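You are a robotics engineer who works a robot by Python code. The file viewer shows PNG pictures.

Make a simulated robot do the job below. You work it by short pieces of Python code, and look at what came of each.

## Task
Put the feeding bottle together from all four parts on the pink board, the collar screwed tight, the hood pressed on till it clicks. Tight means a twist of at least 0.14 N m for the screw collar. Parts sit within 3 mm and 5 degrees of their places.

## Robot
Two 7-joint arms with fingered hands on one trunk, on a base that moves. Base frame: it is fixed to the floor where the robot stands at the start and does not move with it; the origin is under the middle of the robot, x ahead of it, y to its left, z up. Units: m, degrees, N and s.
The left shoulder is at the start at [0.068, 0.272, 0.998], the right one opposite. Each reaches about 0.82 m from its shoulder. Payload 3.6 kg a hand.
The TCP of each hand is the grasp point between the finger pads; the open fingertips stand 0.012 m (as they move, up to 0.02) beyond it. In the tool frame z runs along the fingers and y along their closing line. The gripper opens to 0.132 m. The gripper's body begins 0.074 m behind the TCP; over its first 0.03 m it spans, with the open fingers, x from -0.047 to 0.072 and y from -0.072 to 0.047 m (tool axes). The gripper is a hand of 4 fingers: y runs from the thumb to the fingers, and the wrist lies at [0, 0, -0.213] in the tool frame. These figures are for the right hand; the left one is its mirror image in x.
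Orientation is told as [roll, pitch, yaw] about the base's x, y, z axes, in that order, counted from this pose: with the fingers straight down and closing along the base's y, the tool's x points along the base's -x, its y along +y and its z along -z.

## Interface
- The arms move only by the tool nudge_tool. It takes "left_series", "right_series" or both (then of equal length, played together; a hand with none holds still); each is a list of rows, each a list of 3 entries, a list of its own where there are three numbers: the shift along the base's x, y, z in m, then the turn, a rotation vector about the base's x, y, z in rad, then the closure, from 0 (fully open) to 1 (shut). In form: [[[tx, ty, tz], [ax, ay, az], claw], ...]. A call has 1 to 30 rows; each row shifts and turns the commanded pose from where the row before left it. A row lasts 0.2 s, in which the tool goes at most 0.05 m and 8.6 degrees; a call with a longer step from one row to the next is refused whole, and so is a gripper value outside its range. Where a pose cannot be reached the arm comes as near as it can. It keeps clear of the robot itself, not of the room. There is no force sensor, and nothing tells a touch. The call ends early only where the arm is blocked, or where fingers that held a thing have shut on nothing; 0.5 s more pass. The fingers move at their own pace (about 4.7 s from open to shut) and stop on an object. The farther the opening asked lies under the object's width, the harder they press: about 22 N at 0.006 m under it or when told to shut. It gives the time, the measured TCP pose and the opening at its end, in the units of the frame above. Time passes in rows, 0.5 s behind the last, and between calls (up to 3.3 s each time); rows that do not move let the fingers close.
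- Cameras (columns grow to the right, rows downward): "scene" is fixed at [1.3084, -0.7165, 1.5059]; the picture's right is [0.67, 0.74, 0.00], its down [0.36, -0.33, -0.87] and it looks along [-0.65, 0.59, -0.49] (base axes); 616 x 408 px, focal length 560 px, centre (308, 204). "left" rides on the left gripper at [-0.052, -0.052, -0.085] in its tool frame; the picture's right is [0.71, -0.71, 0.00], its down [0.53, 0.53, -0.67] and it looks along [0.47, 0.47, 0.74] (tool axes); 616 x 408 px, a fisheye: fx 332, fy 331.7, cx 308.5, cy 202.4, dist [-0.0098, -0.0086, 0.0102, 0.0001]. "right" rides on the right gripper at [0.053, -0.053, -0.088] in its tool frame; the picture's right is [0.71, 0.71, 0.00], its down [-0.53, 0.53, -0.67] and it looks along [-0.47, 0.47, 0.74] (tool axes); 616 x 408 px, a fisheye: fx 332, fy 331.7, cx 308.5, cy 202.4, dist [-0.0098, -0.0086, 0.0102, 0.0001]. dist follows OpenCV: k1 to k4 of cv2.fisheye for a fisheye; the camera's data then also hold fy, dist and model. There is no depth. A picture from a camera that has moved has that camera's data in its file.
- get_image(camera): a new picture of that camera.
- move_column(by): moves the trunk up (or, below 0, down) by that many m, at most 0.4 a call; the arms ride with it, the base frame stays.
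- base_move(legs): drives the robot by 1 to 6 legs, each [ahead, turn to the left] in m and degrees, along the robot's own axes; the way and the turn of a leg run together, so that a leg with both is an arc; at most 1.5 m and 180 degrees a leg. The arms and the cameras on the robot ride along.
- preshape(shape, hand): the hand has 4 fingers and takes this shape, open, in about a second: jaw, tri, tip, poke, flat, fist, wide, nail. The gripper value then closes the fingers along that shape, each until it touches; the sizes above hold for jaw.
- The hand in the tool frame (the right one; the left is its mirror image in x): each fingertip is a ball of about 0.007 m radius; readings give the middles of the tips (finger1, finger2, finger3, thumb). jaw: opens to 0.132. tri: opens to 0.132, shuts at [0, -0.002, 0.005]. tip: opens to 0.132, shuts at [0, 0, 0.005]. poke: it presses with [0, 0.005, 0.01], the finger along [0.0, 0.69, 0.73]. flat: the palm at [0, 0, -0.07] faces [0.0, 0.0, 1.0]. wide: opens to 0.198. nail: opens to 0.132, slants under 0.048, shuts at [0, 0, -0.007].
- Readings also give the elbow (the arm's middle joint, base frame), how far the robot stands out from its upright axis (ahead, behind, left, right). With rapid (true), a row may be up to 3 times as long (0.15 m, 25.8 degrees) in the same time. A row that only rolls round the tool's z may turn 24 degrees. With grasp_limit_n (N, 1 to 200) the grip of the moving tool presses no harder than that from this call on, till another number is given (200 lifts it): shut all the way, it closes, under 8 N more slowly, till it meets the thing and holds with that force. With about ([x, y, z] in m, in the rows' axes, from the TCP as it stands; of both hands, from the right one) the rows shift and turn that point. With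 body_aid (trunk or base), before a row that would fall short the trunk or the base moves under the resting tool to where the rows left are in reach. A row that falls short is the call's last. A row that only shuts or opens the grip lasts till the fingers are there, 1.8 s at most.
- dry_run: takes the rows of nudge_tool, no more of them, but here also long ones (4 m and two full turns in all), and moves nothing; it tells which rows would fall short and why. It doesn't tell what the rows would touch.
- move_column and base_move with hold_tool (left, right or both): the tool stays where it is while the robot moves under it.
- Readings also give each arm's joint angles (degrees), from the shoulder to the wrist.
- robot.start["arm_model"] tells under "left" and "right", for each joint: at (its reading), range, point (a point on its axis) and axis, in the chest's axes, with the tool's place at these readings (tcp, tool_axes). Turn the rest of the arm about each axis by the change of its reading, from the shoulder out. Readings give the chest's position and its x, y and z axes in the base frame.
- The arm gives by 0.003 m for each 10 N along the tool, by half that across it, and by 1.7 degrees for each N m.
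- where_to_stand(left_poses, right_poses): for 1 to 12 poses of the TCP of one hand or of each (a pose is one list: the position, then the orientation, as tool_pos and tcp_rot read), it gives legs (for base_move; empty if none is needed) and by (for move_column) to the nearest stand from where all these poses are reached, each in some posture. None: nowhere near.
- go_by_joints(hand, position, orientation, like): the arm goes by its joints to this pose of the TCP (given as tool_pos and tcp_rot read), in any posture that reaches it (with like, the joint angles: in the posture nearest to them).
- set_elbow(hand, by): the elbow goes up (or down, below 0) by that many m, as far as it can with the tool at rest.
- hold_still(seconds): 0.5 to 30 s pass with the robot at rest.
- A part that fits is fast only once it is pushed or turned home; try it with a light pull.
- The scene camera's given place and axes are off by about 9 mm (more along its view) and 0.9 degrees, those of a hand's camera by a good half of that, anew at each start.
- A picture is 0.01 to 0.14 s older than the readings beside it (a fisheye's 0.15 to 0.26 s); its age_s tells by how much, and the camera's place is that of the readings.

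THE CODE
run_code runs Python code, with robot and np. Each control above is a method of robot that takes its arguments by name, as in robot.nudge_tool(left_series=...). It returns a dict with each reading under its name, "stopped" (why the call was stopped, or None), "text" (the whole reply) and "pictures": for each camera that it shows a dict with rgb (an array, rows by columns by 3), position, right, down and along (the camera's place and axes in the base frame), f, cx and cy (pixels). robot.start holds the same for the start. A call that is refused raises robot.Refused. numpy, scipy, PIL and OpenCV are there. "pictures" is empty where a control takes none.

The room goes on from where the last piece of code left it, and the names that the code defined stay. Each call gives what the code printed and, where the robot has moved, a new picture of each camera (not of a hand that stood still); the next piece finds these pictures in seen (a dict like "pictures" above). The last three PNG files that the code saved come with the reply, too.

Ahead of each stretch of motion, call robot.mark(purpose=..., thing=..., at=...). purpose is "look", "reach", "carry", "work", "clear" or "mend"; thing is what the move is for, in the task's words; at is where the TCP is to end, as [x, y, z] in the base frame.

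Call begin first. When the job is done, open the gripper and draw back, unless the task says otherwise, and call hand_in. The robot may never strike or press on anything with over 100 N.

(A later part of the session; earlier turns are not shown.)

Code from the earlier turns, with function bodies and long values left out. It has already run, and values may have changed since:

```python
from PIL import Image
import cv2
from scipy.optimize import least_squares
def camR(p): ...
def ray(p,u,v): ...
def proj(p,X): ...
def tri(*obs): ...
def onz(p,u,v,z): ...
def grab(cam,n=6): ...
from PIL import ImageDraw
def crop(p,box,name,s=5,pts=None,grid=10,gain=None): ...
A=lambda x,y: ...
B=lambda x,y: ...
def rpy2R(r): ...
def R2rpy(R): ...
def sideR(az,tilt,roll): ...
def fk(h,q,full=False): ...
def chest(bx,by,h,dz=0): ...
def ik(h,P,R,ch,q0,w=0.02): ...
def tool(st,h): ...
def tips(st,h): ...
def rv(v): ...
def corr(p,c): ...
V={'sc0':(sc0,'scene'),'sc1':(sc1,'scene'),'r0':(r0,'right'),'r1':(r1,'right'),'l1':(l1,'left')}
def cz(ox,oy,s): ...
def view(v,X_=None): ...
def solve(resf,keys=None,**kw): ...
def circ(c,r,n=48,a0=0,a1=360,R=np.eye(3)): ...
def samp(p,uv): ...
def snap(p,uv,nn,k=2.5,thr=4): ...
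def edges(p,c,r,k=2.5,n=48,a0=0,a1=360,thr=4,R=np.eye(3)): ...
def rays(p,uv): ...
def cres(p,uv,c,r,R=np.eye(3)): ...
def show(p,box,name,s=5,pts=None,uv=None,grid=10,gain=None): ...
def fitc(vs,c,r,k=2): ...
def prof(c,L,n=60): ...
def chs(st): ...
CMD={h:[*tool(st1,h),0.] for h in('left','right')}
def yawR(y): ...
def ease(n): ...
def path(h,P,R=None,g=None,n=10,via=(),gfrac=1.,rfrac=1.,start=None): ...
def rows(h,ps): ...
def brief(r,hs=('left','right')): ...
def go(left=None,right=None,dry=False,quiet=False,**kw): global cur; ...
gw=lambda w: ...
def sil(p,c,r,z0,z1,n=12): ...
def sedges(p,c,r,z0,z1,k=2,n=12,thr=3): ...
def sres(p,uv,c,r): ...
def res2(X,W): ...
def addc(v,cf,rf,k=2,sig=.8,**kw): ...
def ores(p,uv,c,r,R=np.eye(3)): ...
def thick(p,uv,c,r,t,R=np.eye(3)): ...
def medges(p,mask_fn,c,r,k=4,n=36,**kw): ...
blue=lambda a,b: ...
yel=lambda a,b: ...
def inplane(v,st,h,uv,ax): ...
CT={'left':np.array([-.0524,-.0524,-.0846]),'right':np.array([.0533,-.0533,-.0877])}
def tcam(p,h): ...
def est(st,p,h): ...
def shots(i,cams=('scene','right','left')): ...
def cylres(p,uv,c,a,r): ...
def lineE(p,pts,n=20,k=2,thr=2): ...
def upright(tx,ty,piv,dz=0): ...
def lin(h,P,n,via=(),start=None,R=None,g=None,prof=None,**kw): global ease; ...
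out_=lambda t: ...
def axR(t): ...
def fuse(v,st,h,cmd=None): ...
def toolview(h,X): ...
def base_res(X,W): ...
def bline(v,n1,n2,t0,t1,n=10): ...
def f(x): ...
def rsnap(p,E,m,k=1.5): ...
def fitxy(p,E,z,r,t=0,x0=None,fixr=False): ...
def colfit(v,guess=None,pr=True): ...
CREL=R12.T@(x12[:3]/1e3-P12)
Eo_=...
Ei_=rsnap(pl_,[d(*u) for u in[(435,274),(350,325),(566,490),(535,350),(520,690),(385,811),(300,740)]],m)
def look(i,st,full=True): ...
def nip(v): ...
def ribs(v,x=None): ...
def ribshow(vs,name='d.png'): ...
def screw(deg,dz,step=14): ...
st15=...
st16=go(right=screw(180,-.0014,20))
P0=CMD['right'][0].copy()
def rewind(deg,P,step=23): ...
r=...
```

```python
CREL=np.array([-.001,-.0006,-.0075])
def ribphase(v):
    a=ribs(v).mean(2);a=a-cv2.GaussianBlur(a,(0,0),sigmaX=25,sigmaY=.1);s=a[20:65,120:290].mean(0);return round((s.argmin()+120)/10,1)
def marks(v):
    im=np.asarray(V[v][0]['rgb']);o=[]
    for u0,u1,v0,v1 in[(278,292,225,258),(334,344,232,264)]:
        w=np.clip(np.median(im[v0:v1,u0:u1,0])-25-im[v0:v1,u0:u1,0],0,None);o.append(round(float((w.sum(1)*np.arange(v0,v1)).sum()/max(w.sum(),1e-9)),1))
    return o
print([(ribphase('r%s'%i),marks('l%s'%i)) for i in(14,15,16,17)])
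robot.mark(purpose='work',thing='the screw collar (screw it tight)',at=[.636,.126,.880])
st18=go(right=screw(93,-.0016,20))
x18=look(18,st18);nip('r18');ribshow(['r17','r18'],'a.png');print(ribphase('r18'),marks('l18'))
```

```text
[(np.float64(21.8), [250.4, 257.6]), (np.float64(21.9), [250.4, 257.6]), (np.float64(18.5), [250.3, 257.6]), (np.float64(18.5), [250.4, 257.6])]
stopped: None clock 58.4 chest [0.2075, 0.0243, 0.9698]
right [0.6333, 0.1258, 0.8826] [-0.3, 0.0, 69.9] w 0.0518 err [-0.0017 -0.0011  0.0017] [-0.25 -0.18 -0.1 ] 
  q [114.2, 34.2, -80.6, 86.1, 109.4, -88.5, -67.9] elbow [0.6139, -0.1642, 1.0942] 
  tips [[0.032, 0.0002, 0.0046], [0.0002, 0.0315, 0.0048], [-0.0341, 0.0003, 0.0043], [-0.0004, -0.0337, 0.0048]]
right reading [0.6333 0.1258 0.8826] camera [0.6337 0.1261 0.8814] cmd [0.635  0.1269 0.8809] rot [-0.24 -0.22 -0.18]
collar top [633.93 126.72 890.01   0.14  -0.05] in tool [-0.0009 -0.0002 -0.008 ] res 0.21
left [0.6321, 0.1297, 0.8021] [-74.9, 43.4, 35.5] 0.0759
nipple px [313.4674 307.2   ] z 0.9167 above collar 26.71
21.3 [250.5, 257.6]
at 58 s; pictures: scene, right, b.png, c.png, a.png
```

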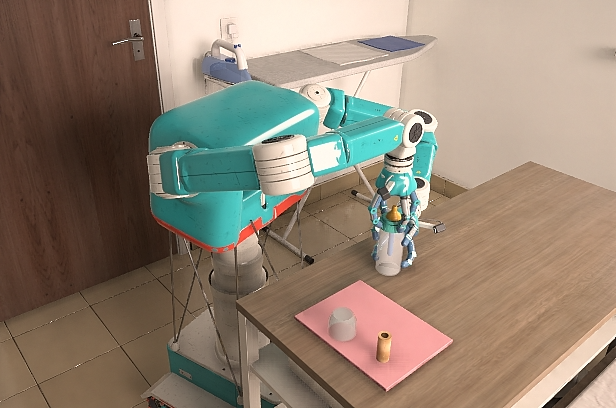

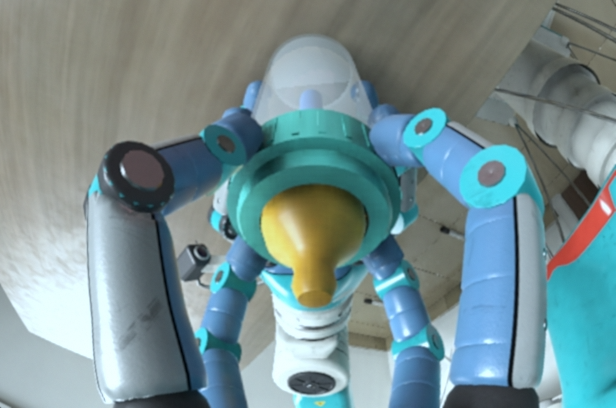

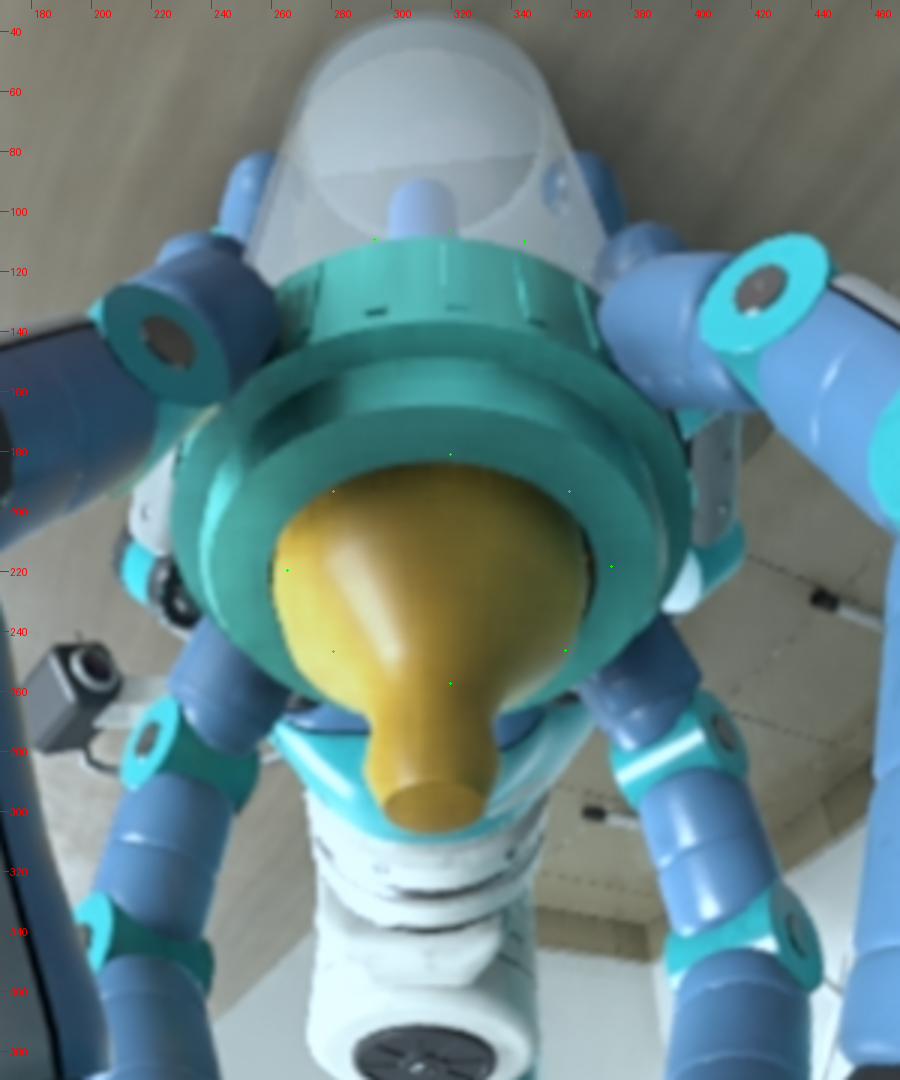

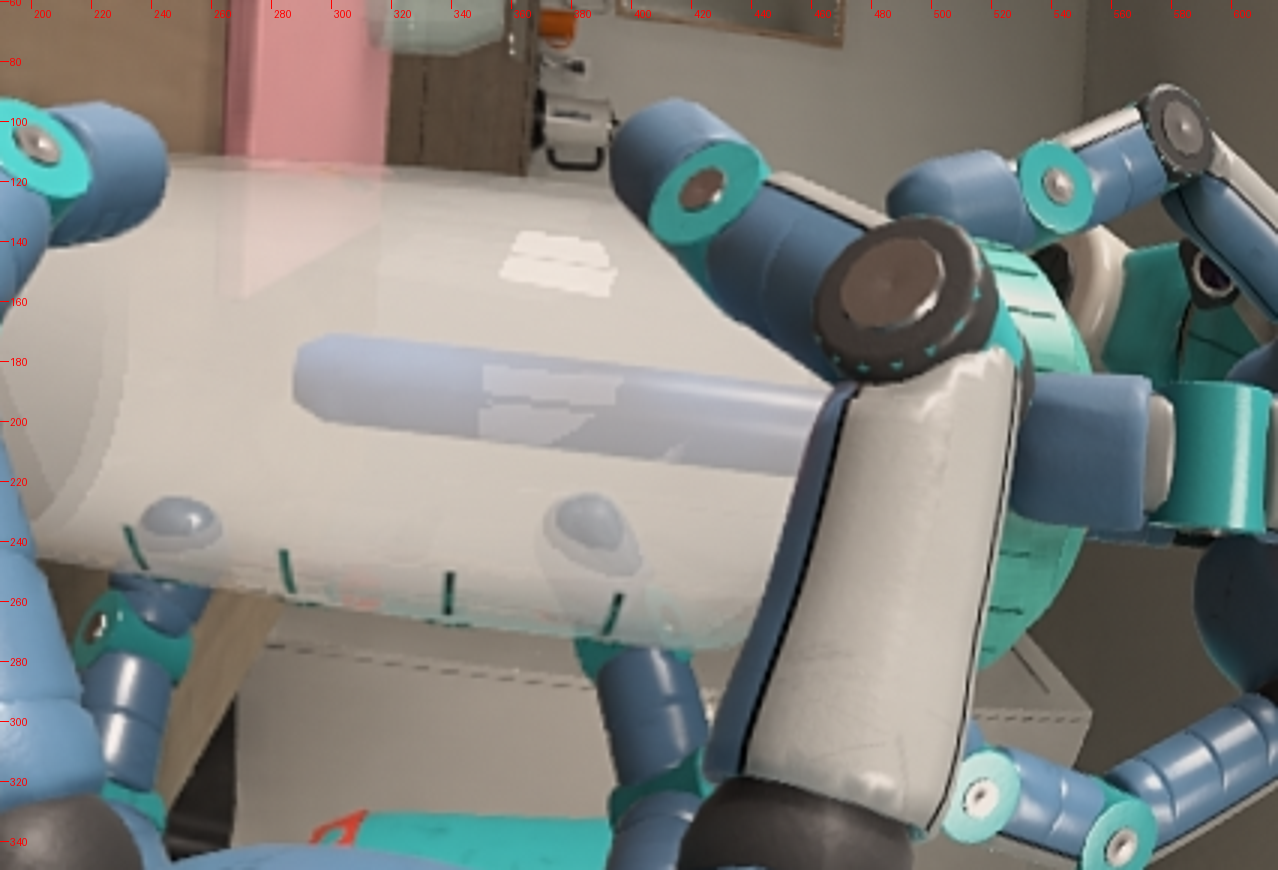

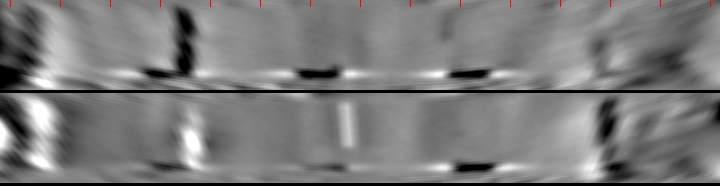

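```python
pl_=view('l12');d=cz(490,110,5)
E1=np.array([d(*u) for u in[(403,600),(455,392),(455,778)]]);E2=np.array([d(*u) for u in[(439,610),(470,450),(535,377),(490,745)]])
s=least_squares(lambda x:np.r_[cres(pl_,Ei_,x[:3]/1e3,x[3]/1e3),cres(pl_,Eo_,x[:3]/1e3,.0286),cres(pl_,E1,(x[:3]+[0,0,x[4]])/1e3,x[3]/1e3),cres(pl_,E2,(x[:3]+[0,0,x[4]])/1e3,.0171)],[636,129,912,23.,18]);print(s.x,s.fun.round(1))
st19=go(right=screw(90,-.0009,20))
x19=look(19,st19);nip('r19');ribshow(['r17','r18','r19'],'a.png');print(marks('l19'))
```

```text
[634.9813 128.6793 913.8693  23.27    17.9951] [ 0.5  0.3  0.1  0.1 -0.6 -0.2  0.1  1.1 -1.5 -1.1 -0.4  0.3 -0.4  0.3  0.4 -0.5  0.2 -0.2 -0.3 -0.2 -0.5  0.4  1.5]
stopped: None clock 60.1 chest [0.2075, 0.0242, 0.9692]
right [0.6339, 0.1273, 0.8807] [-0.3, -0.3, -20.2] w 0.0519 err [-0.0013 -0.0013  0.0007] [-0.53 -0.08 -0.2 ] 
  q [121.4, 34.2, -91.2, 85.4, 117.2, -81.6, 18.9] elbow [0.6017, -0.1574, 1.1258] 
  tips [[0.032, 0.0002, 0.0046], [0.0002, 0.0315, 0.0048], [-0.0341, 0.0003, 0.0043], [-0.0004, -0.0337, 0.0048]]
right reading [0.6339 0.1273 0.8807] camera [0.6348 0.1271 0.8809] cmd [0.6352 0.1286 0.88  ] rot [-0.61 -0.12 -0.23]
collar top [635.21 126.79 888.75  -0.49   0.43] in tool [-0.001  -0.0001 -0.0079] res 0.21
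left [0.632, 0.1299, 0.8021] [-74.8, 43.4, 35.6] 0.0759
nipple px [319.3263 310.7   ] z 0.9166 above collar 27.8
[250.4, 257.6]
at 60 s; pictures: scene, right, b.png, c.png, a.png
```

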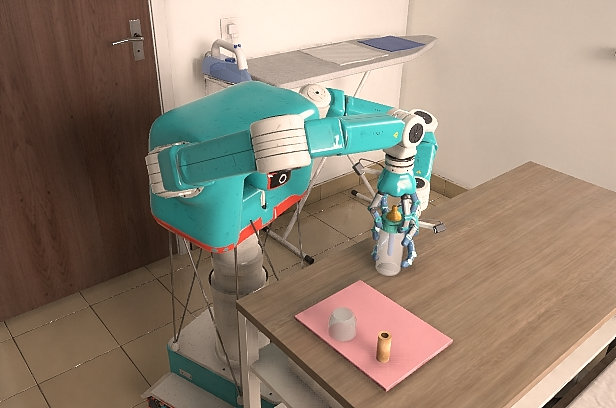

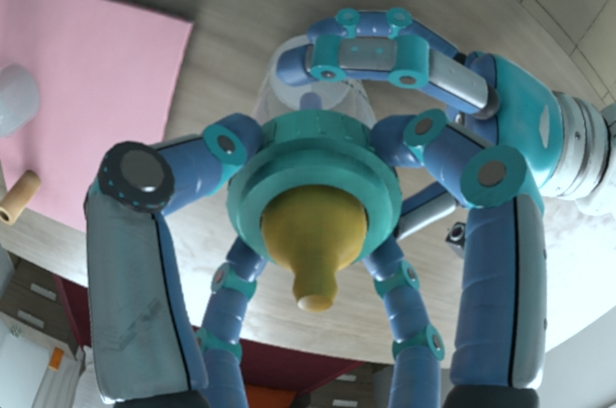

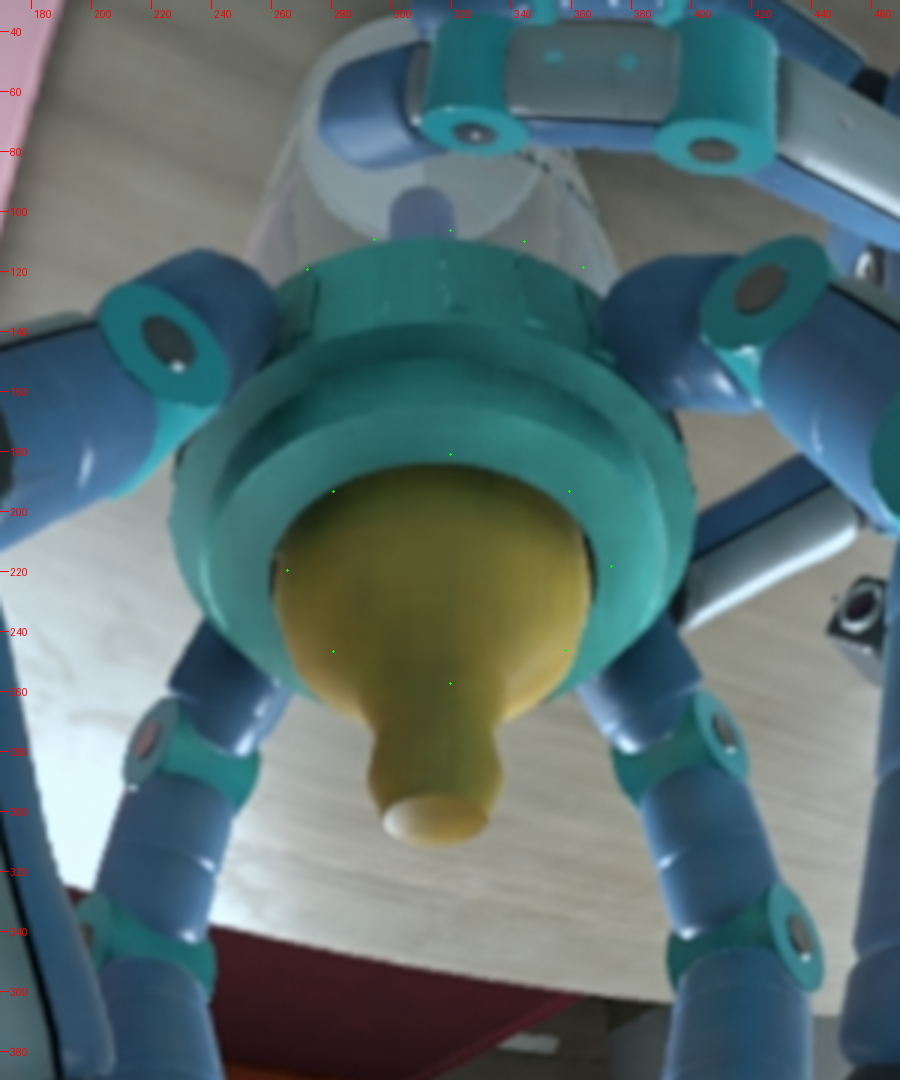

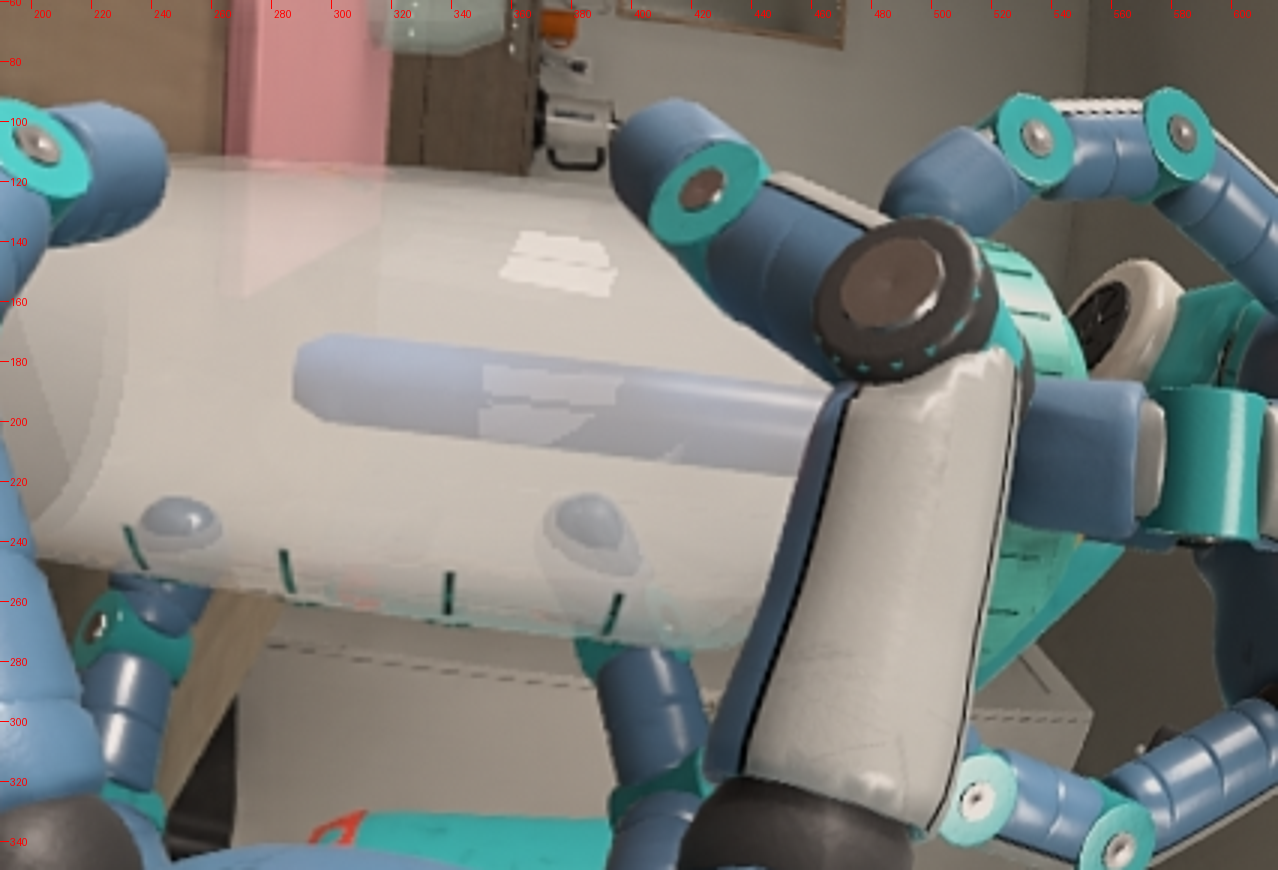

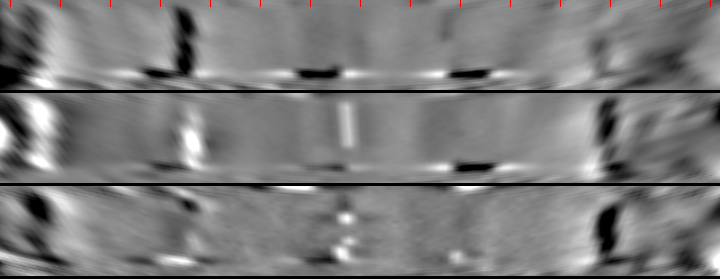

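```python
st20=go(right=screw(70,-.0007,20))
x20=look(20,st20);nip('r20');ribshow(['r17','r19','r20'],'a.png');print(marks('l20'))
```

```text
stopped: None clock 61.6 chest [0.208, 0.0247, 0.9679]
right [0.6357, 0.1275, 0.8796] [-0.3, -0.2, -90.0] w 0.0525 err [-0.0008 -0.0012  0.0003] [-0.35  0.4  -0.  ] 
  q [128.3, 33.7, -101.7, 85.2, 126.0, -74.8, 84.1] elbow [0.5827, -0.151, 1.1532] 
  tips [[0.032, 0.0002, 0.0046], [0.0002, 0.0315, 0.0048], [-0.0334, -0.0005, 0.0048], [-0.0004, -0.0337, 0.0048]]
right reading [0.6357 0.1275 0.8796] camera [0.6356 0.1269 0.8807] cmd [0.6365 0.1287 0.8793] rot [-0.22  0.29 -0.1 ]
collar top [635.45 126.55 888.43  -0.28   0.73] in tool [-0.0007 -0.0002 -0.0083] res 0.21
left [0.6321, 0.1296, 0.8021] [-74.8, 43.3, 35.6] 0.076
nipple px [317.2627 312.6   ] z 0.9167 above collar 28.24
[250.4, 257.6]
at 62 s; pictures: scene, right, b.png, c.png, a.png
```

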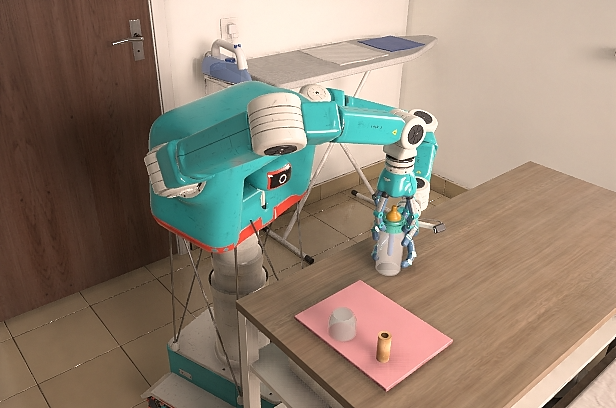

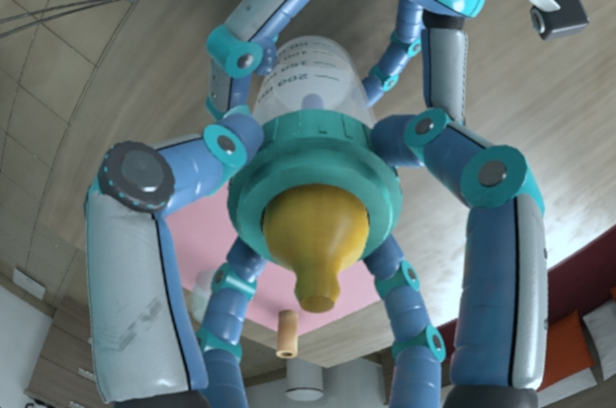

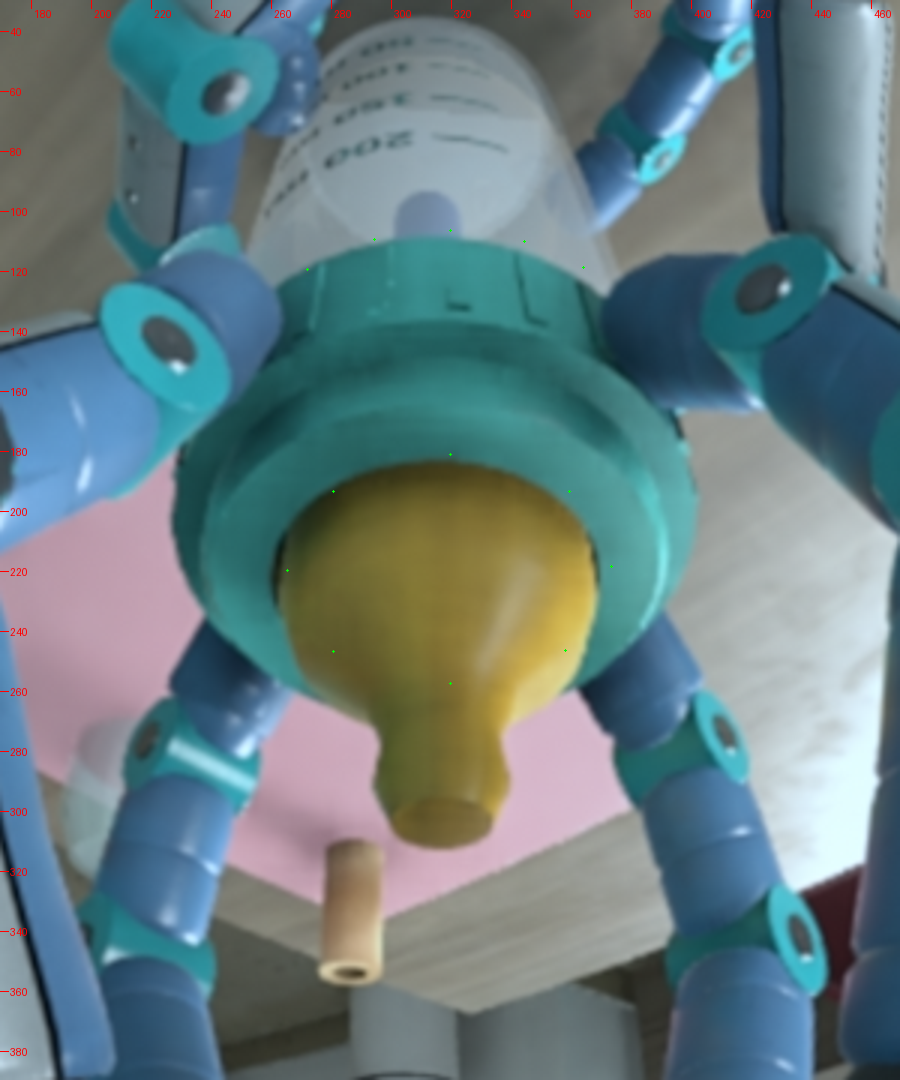

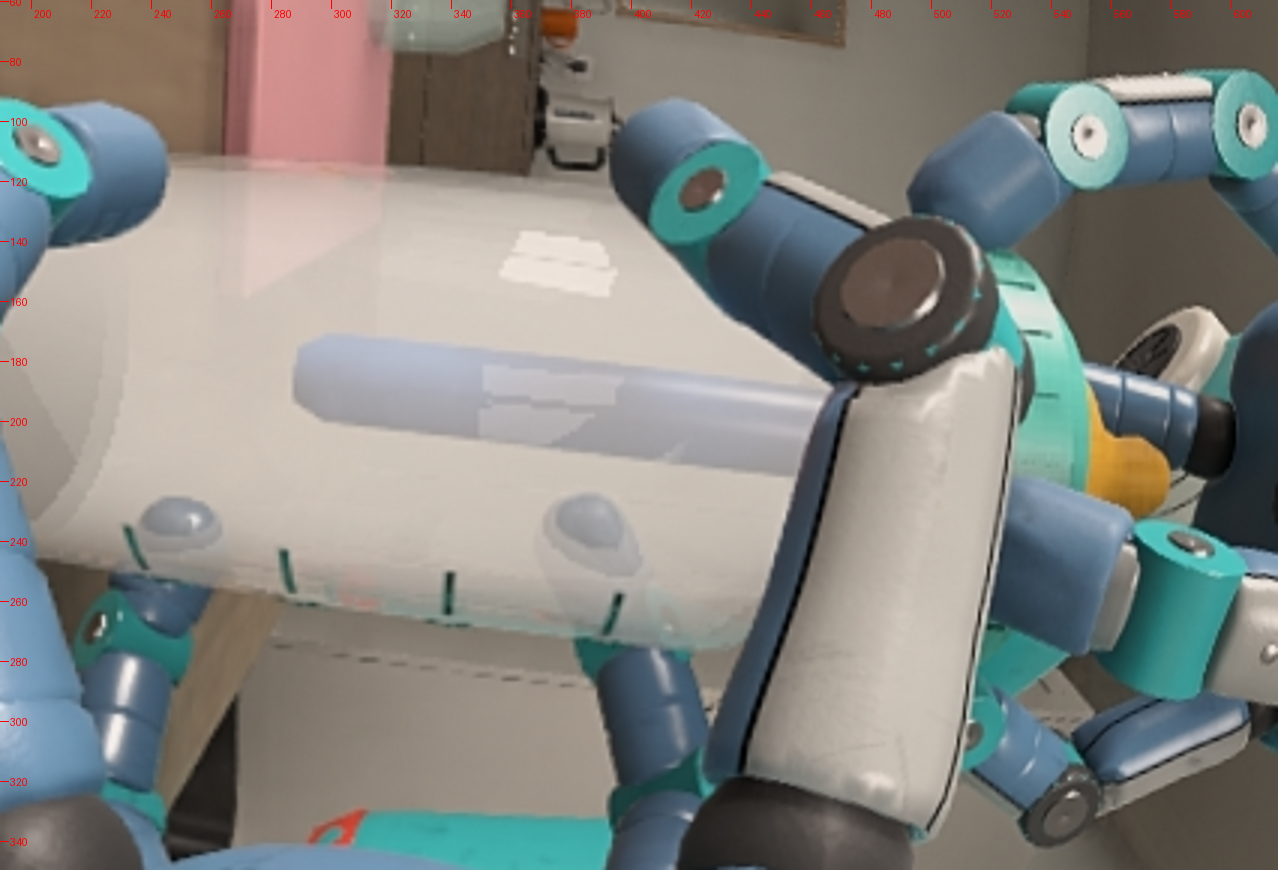

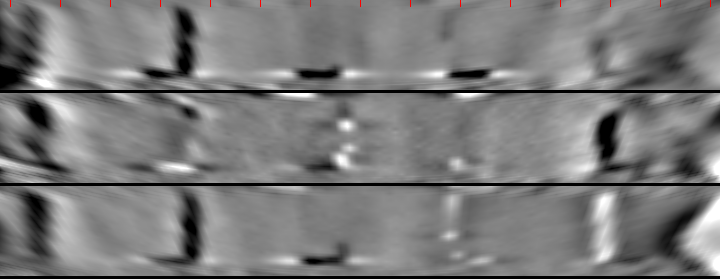

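```python
st21=go(right=screw(70,-.0006,20))
x21=look(21,st21);nip('r21');ribshow(['r17','r20','r21'],'a.png');print(marks('l21'))
```

```text
stopped: None clock 63.1 chest [0.2075, 0.0241, 0.9684]
right [0.6355, 0.1268, 0.8805] [-0.4, -0.3, -160.1] w 0.0525 err [-0.0016 -0.0006  0.0018] [ 0.12  0.52 -0.1 ] 
  q [136.4, 31.2, -114.3, 85.3, 137.5, -67.1, 147.4] elbow [0.5575, -0.1372, 1.186] 
  tips [[0.032, 0.0002, 0.0046], [0.0002, 0.0315, 0.0048], [-0.0334, -0.0005, 0.0048], [-0.0004, -0.0337, 0.0048]]
right reading [0.6355 0.1268 0.8805] camera [0.6371 0.1265 0.8806] cmd [0.6371 0.1274 0.8787] rot [ 0.06  0.57 -0.2 ]
collar top [635.62 126.63 888.88   0.05   0.7 ] in tool [-0.0007 -0.0003 -0.0083] res 0.2
left [0.6321, 0.1297, 0.8021] [-75.0, 43.2, 35.5] 0.0757
nipple px [316.7082 314.    ] z 0.9175 above collar 28.63
[250.3, 257.7]
at 63 s; pictures: scene, right, b.png, c.png, a.png
```

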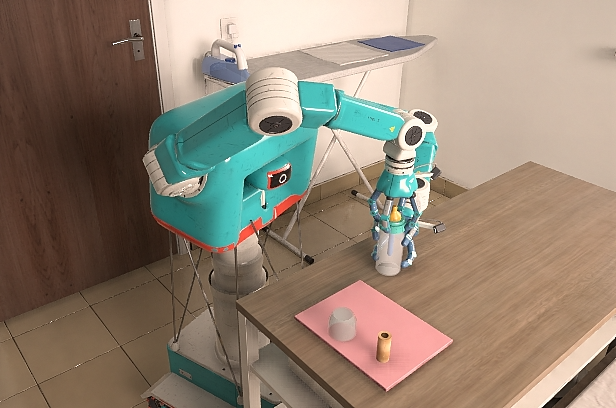

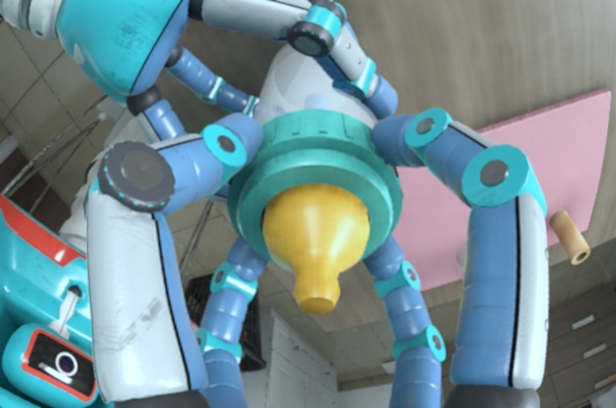

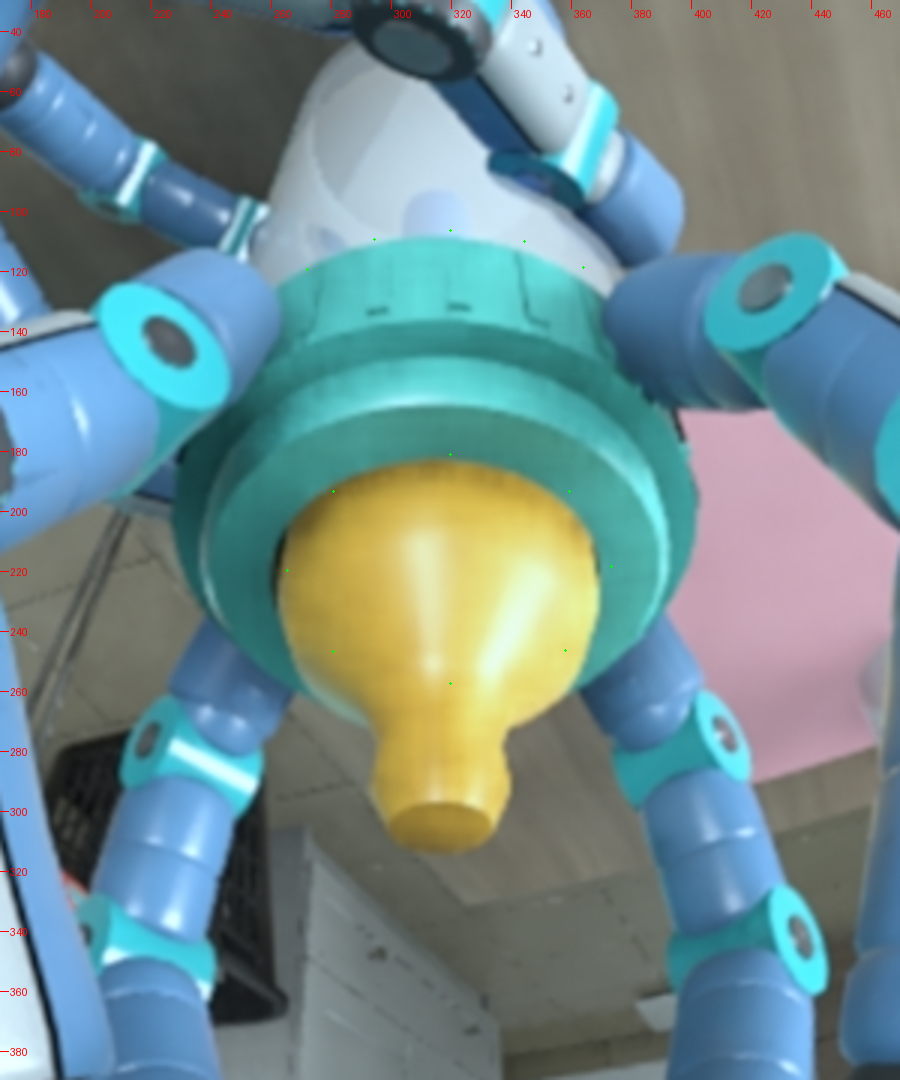

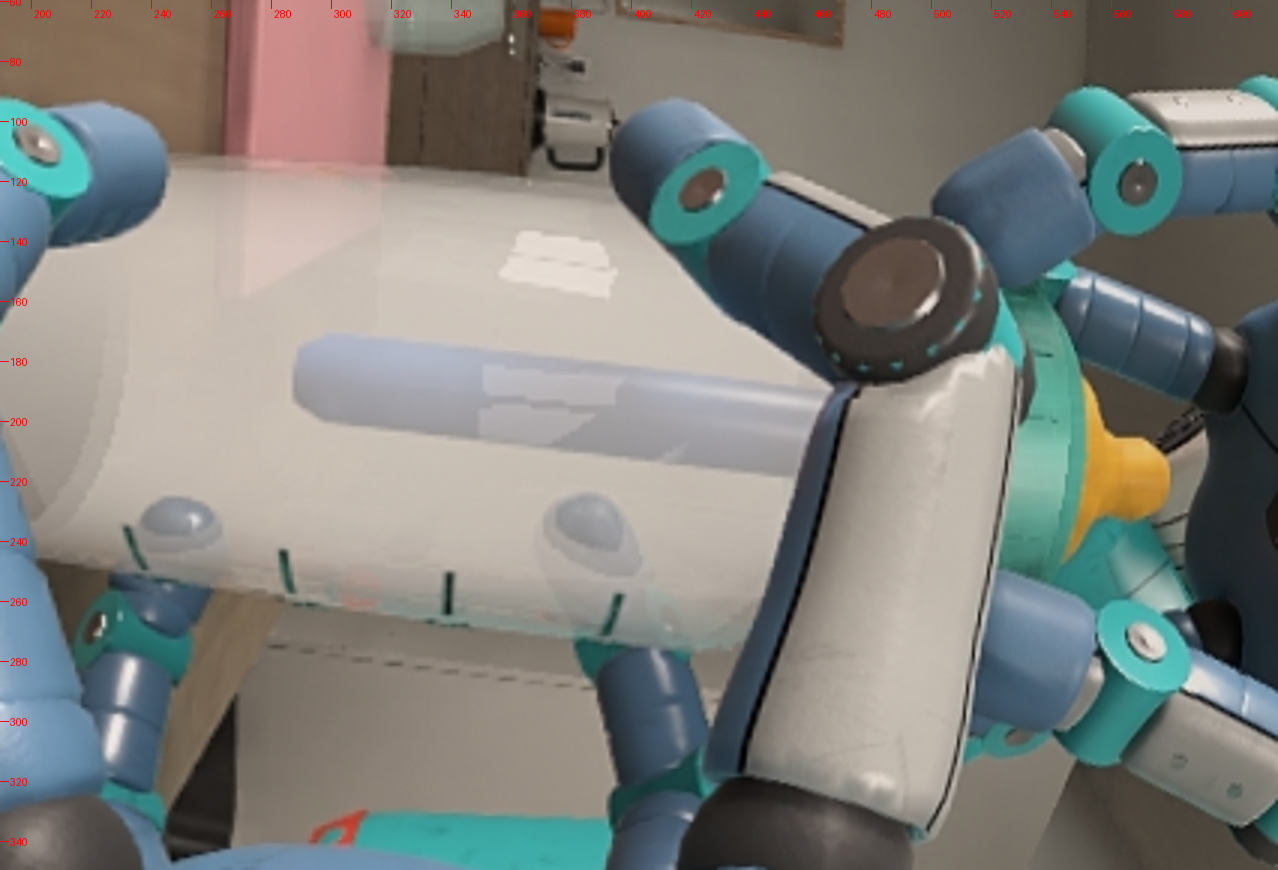

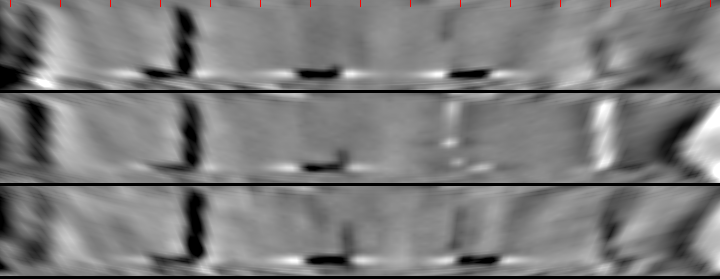

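```python
robot.mark(purpose='work',thing='the screw collar (grip anew to screw on)',at=[.635,.1265,.881])
P0=CMD['right'][0].copy()
r=go(right=path('right',P0+[0,0,.0008],g=gw(.069),n=1)*2,quiet=True);print(r['right_width'])
if r['right_width']>.064:
    r=go(right=rewind(300,[.6363,.1277,.8802]))
    shots('22a',('right',));fuse('r22a',r,'right',False);colfit('r22a');nip('r22a')
    st22=go(right=path('right',CMD['right'][0],g=1,n=1),grasp_limit_n=8)
    x22=look(22,st22);nip('r22');ribshow(['r21','r22a','r22'],'a.png')
```

```text
0.0686
stopped: None clock 68.9 chest [0.206, 0.0251, 0.969]
right [0.6352, 0.1266, 0.8807] [-0.1, -0.3, 140.1] w 0.0689 err [-0.0011 -0.0011  0.0005] [0.12 0.27 0.1 ] 
  q [109.2, 33.3, -73.9, 85.8, 104.6, -92.9, -136.9] elbow [0.6232, -0.1637, 1.0701] 
  tips [[0.0412, 0.0003, 0.0051], [-0.0001, 0.041, 0.0054], [-0.0412, 0.0, 0.0054], [0.0002, -0.0407, 0.0057]]
collar top [633.65 126.56 887.57  -0.77   0.37] in tool [-0.0013  0.0008 -0.0068] res 0.23
nipple px [314.125 315.5  ] z 0.9174 above collar 29.86
stopped: None clock 70.5 chest [0.2061, 0.0252, 0.969]
right [0.6352, 0.1267, 0.8805] [-0.1, -0.3, 139.9] w 0.0535 err [-0.0011 -0.001   0.0003] [ 0.12  0.27 -0.1 ] 
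  q [109.2, 33.3, -73.9, 85.8, 104.6, -92.9, -136.7] elbow [0.6232, -0.1637, 1.0701] 
  tips [[0.0318, -0.0006, 0.005], [0.0002, 0.0326, 0.005], [-0.0339, -0.0002, 0.0049], [0.0005, -0.0332, 0.0046]]
right reading [0.6352 0.1267 0.8805] camera [0.6356 0.1265 0.88  ] cmd [0.6363 0.1277 0.8802] rot [ 0.15  0.39 -0.17]
collar top [633.89 126.96 887.39  -0.63  -0.41] in tool [-0.0014  0.0007 -0.0072] res 0.17
left [0.6322, 0.1297, 0.8022] [-75.1, 43.3, 35.6] 0.0757
nipple px [313.8813 315.6   ] z 0.917 above collar 29.56
at 71 s; pictures: scene, right, b.png, c.png, a.png
```

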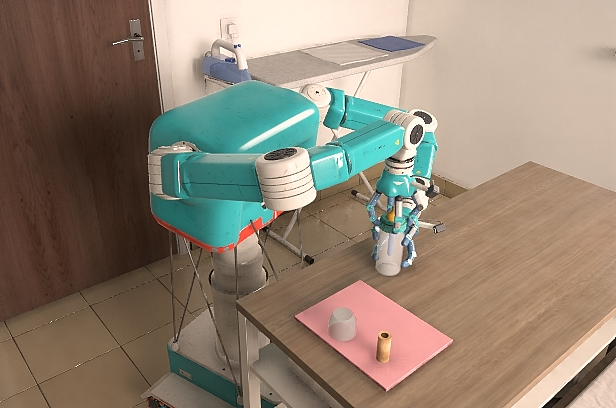

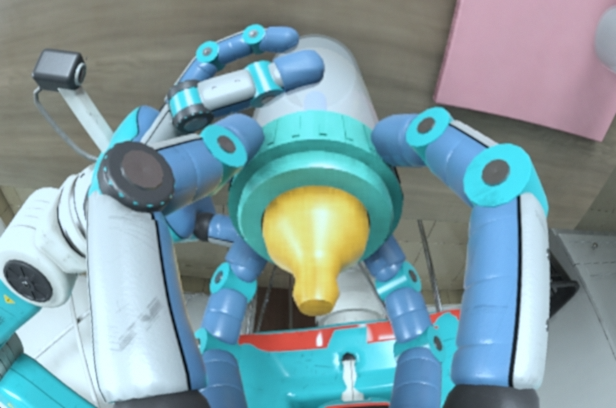

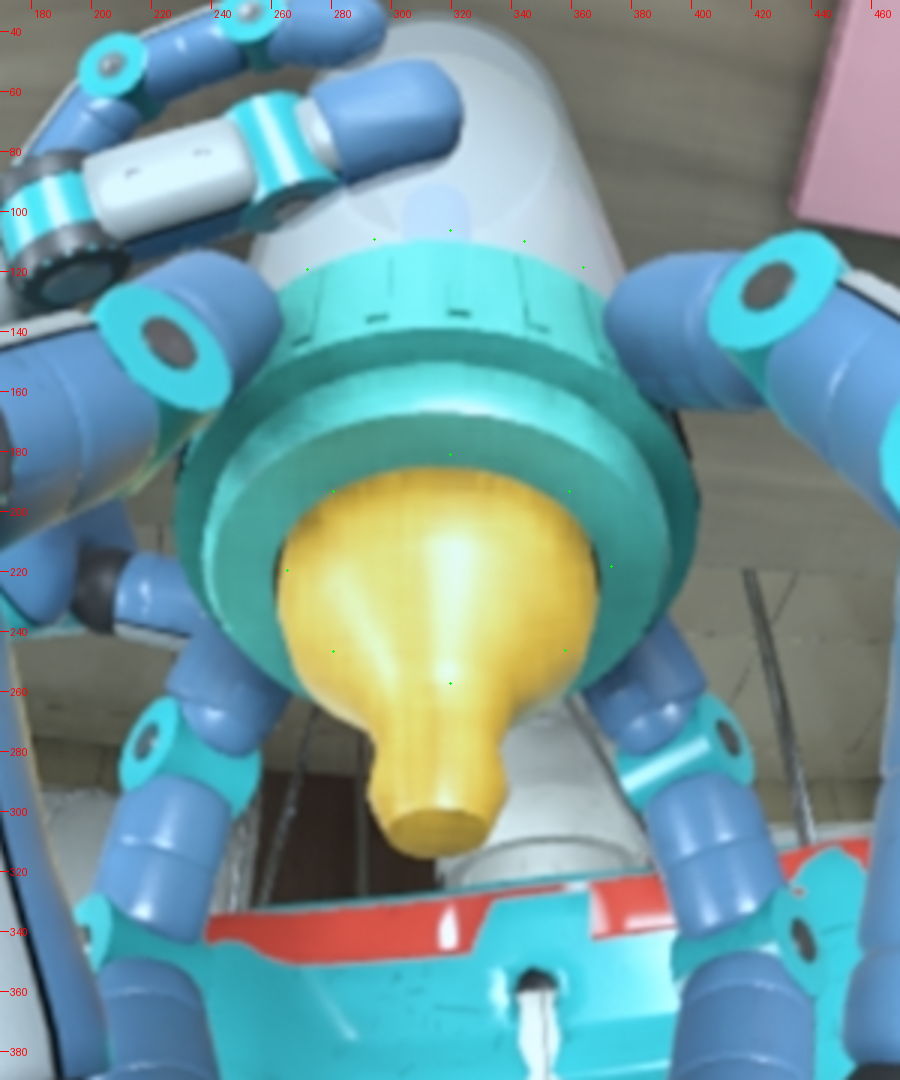

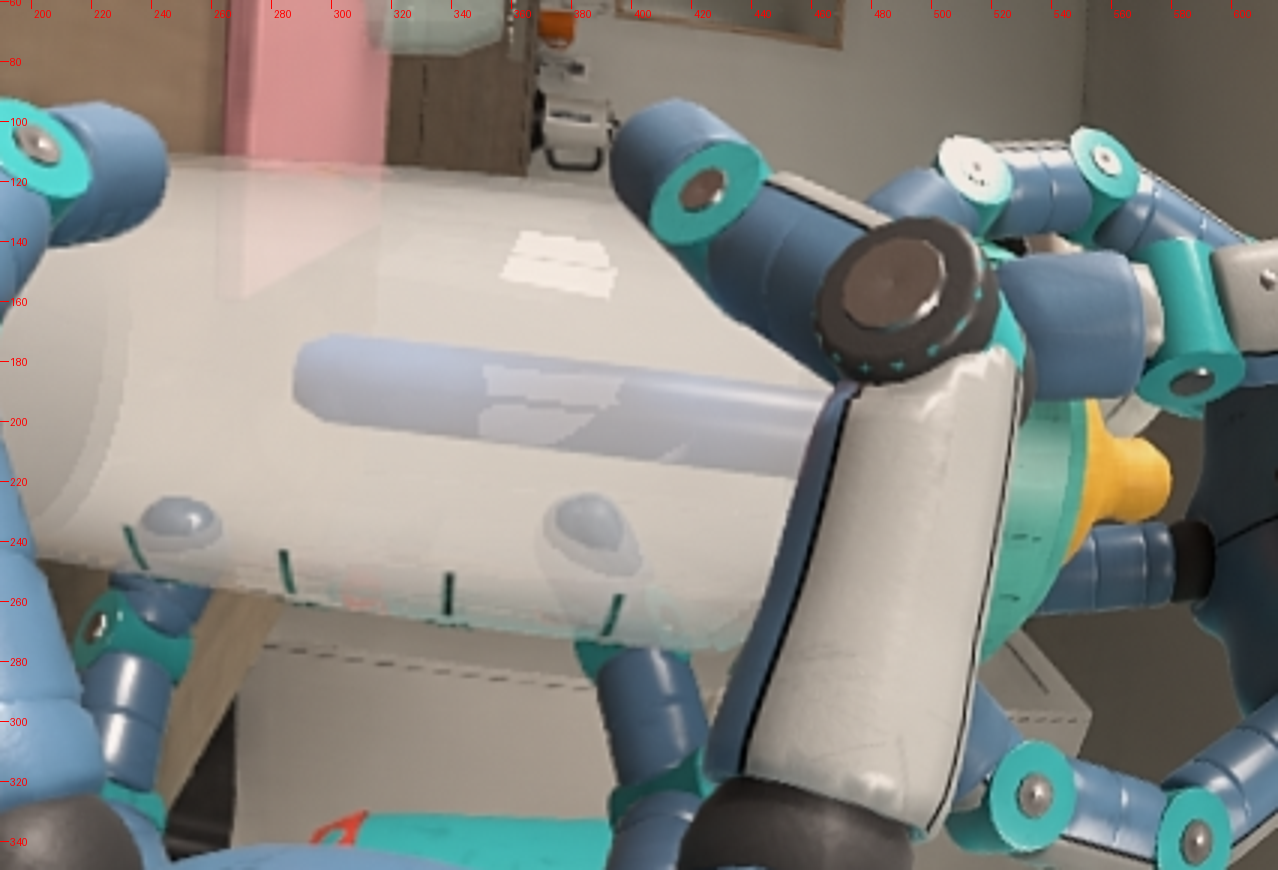

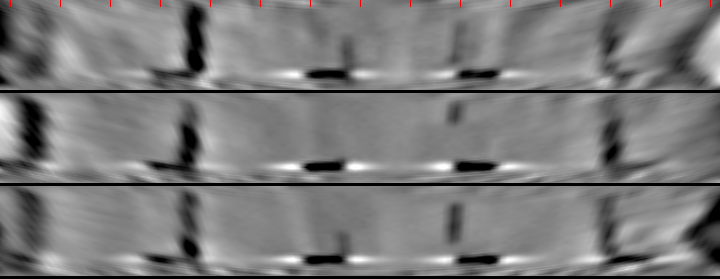

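```python
CREL=np.array([-.0012,.0001,-.0073])
robot.mark(purpose='work',thing='the screw collar (screw it tight)',at=[.635,.127,.879])
st23=go(right=screw(52,-.0008,18))
x23=look(23,st23);nip('r23');ribshow(['r22','r23'],'a.png');print(marks('l23'))
```

```text
stopped: None clock 72.6 chest [0.2078, 0.0247, 0.9684]
right [0.6349, 0.1263, 0.8794] [-0.3, -0.2, 88.1] w 0.0535 err [-0.0005 -0.0009  0.    ] [ 0.04 -0.21  0.1 ] 
  q [112.7, 34.1, -78.7, 86.3, 107.7, -89.5, -85.5] elbow [0.6183, -0.1655, 1.0885] 
  tips [[0.0318, -0.0006, 0.005], [0.0002, 0.0326, 0.005], [-0.0339, -0.0002, 0.0049], [0.0005, -0.0332, 0.0046]]
right reading [0.6349 0.1263 0.8794] camera [0.6367 0.1269 0.8795] cmd [0.6354 0.1272 0.8794] rot [ 0.07 -0.27  0.15]
collar top [635.43 127.42 887.94   0.13   0.06] in tool [-0.0008  0.0004 -0.0085] res 0.21
left [0.6322, 0.1295, 0.8022] [-75.1, 43.4, 35.4] 0.0757
nipple px [315.0282 317.    ] z 0.917 above collar 29.1
[250.4, 257.7]
at 73 s; pictures: scene, right, b.png, c.png, a.png
```

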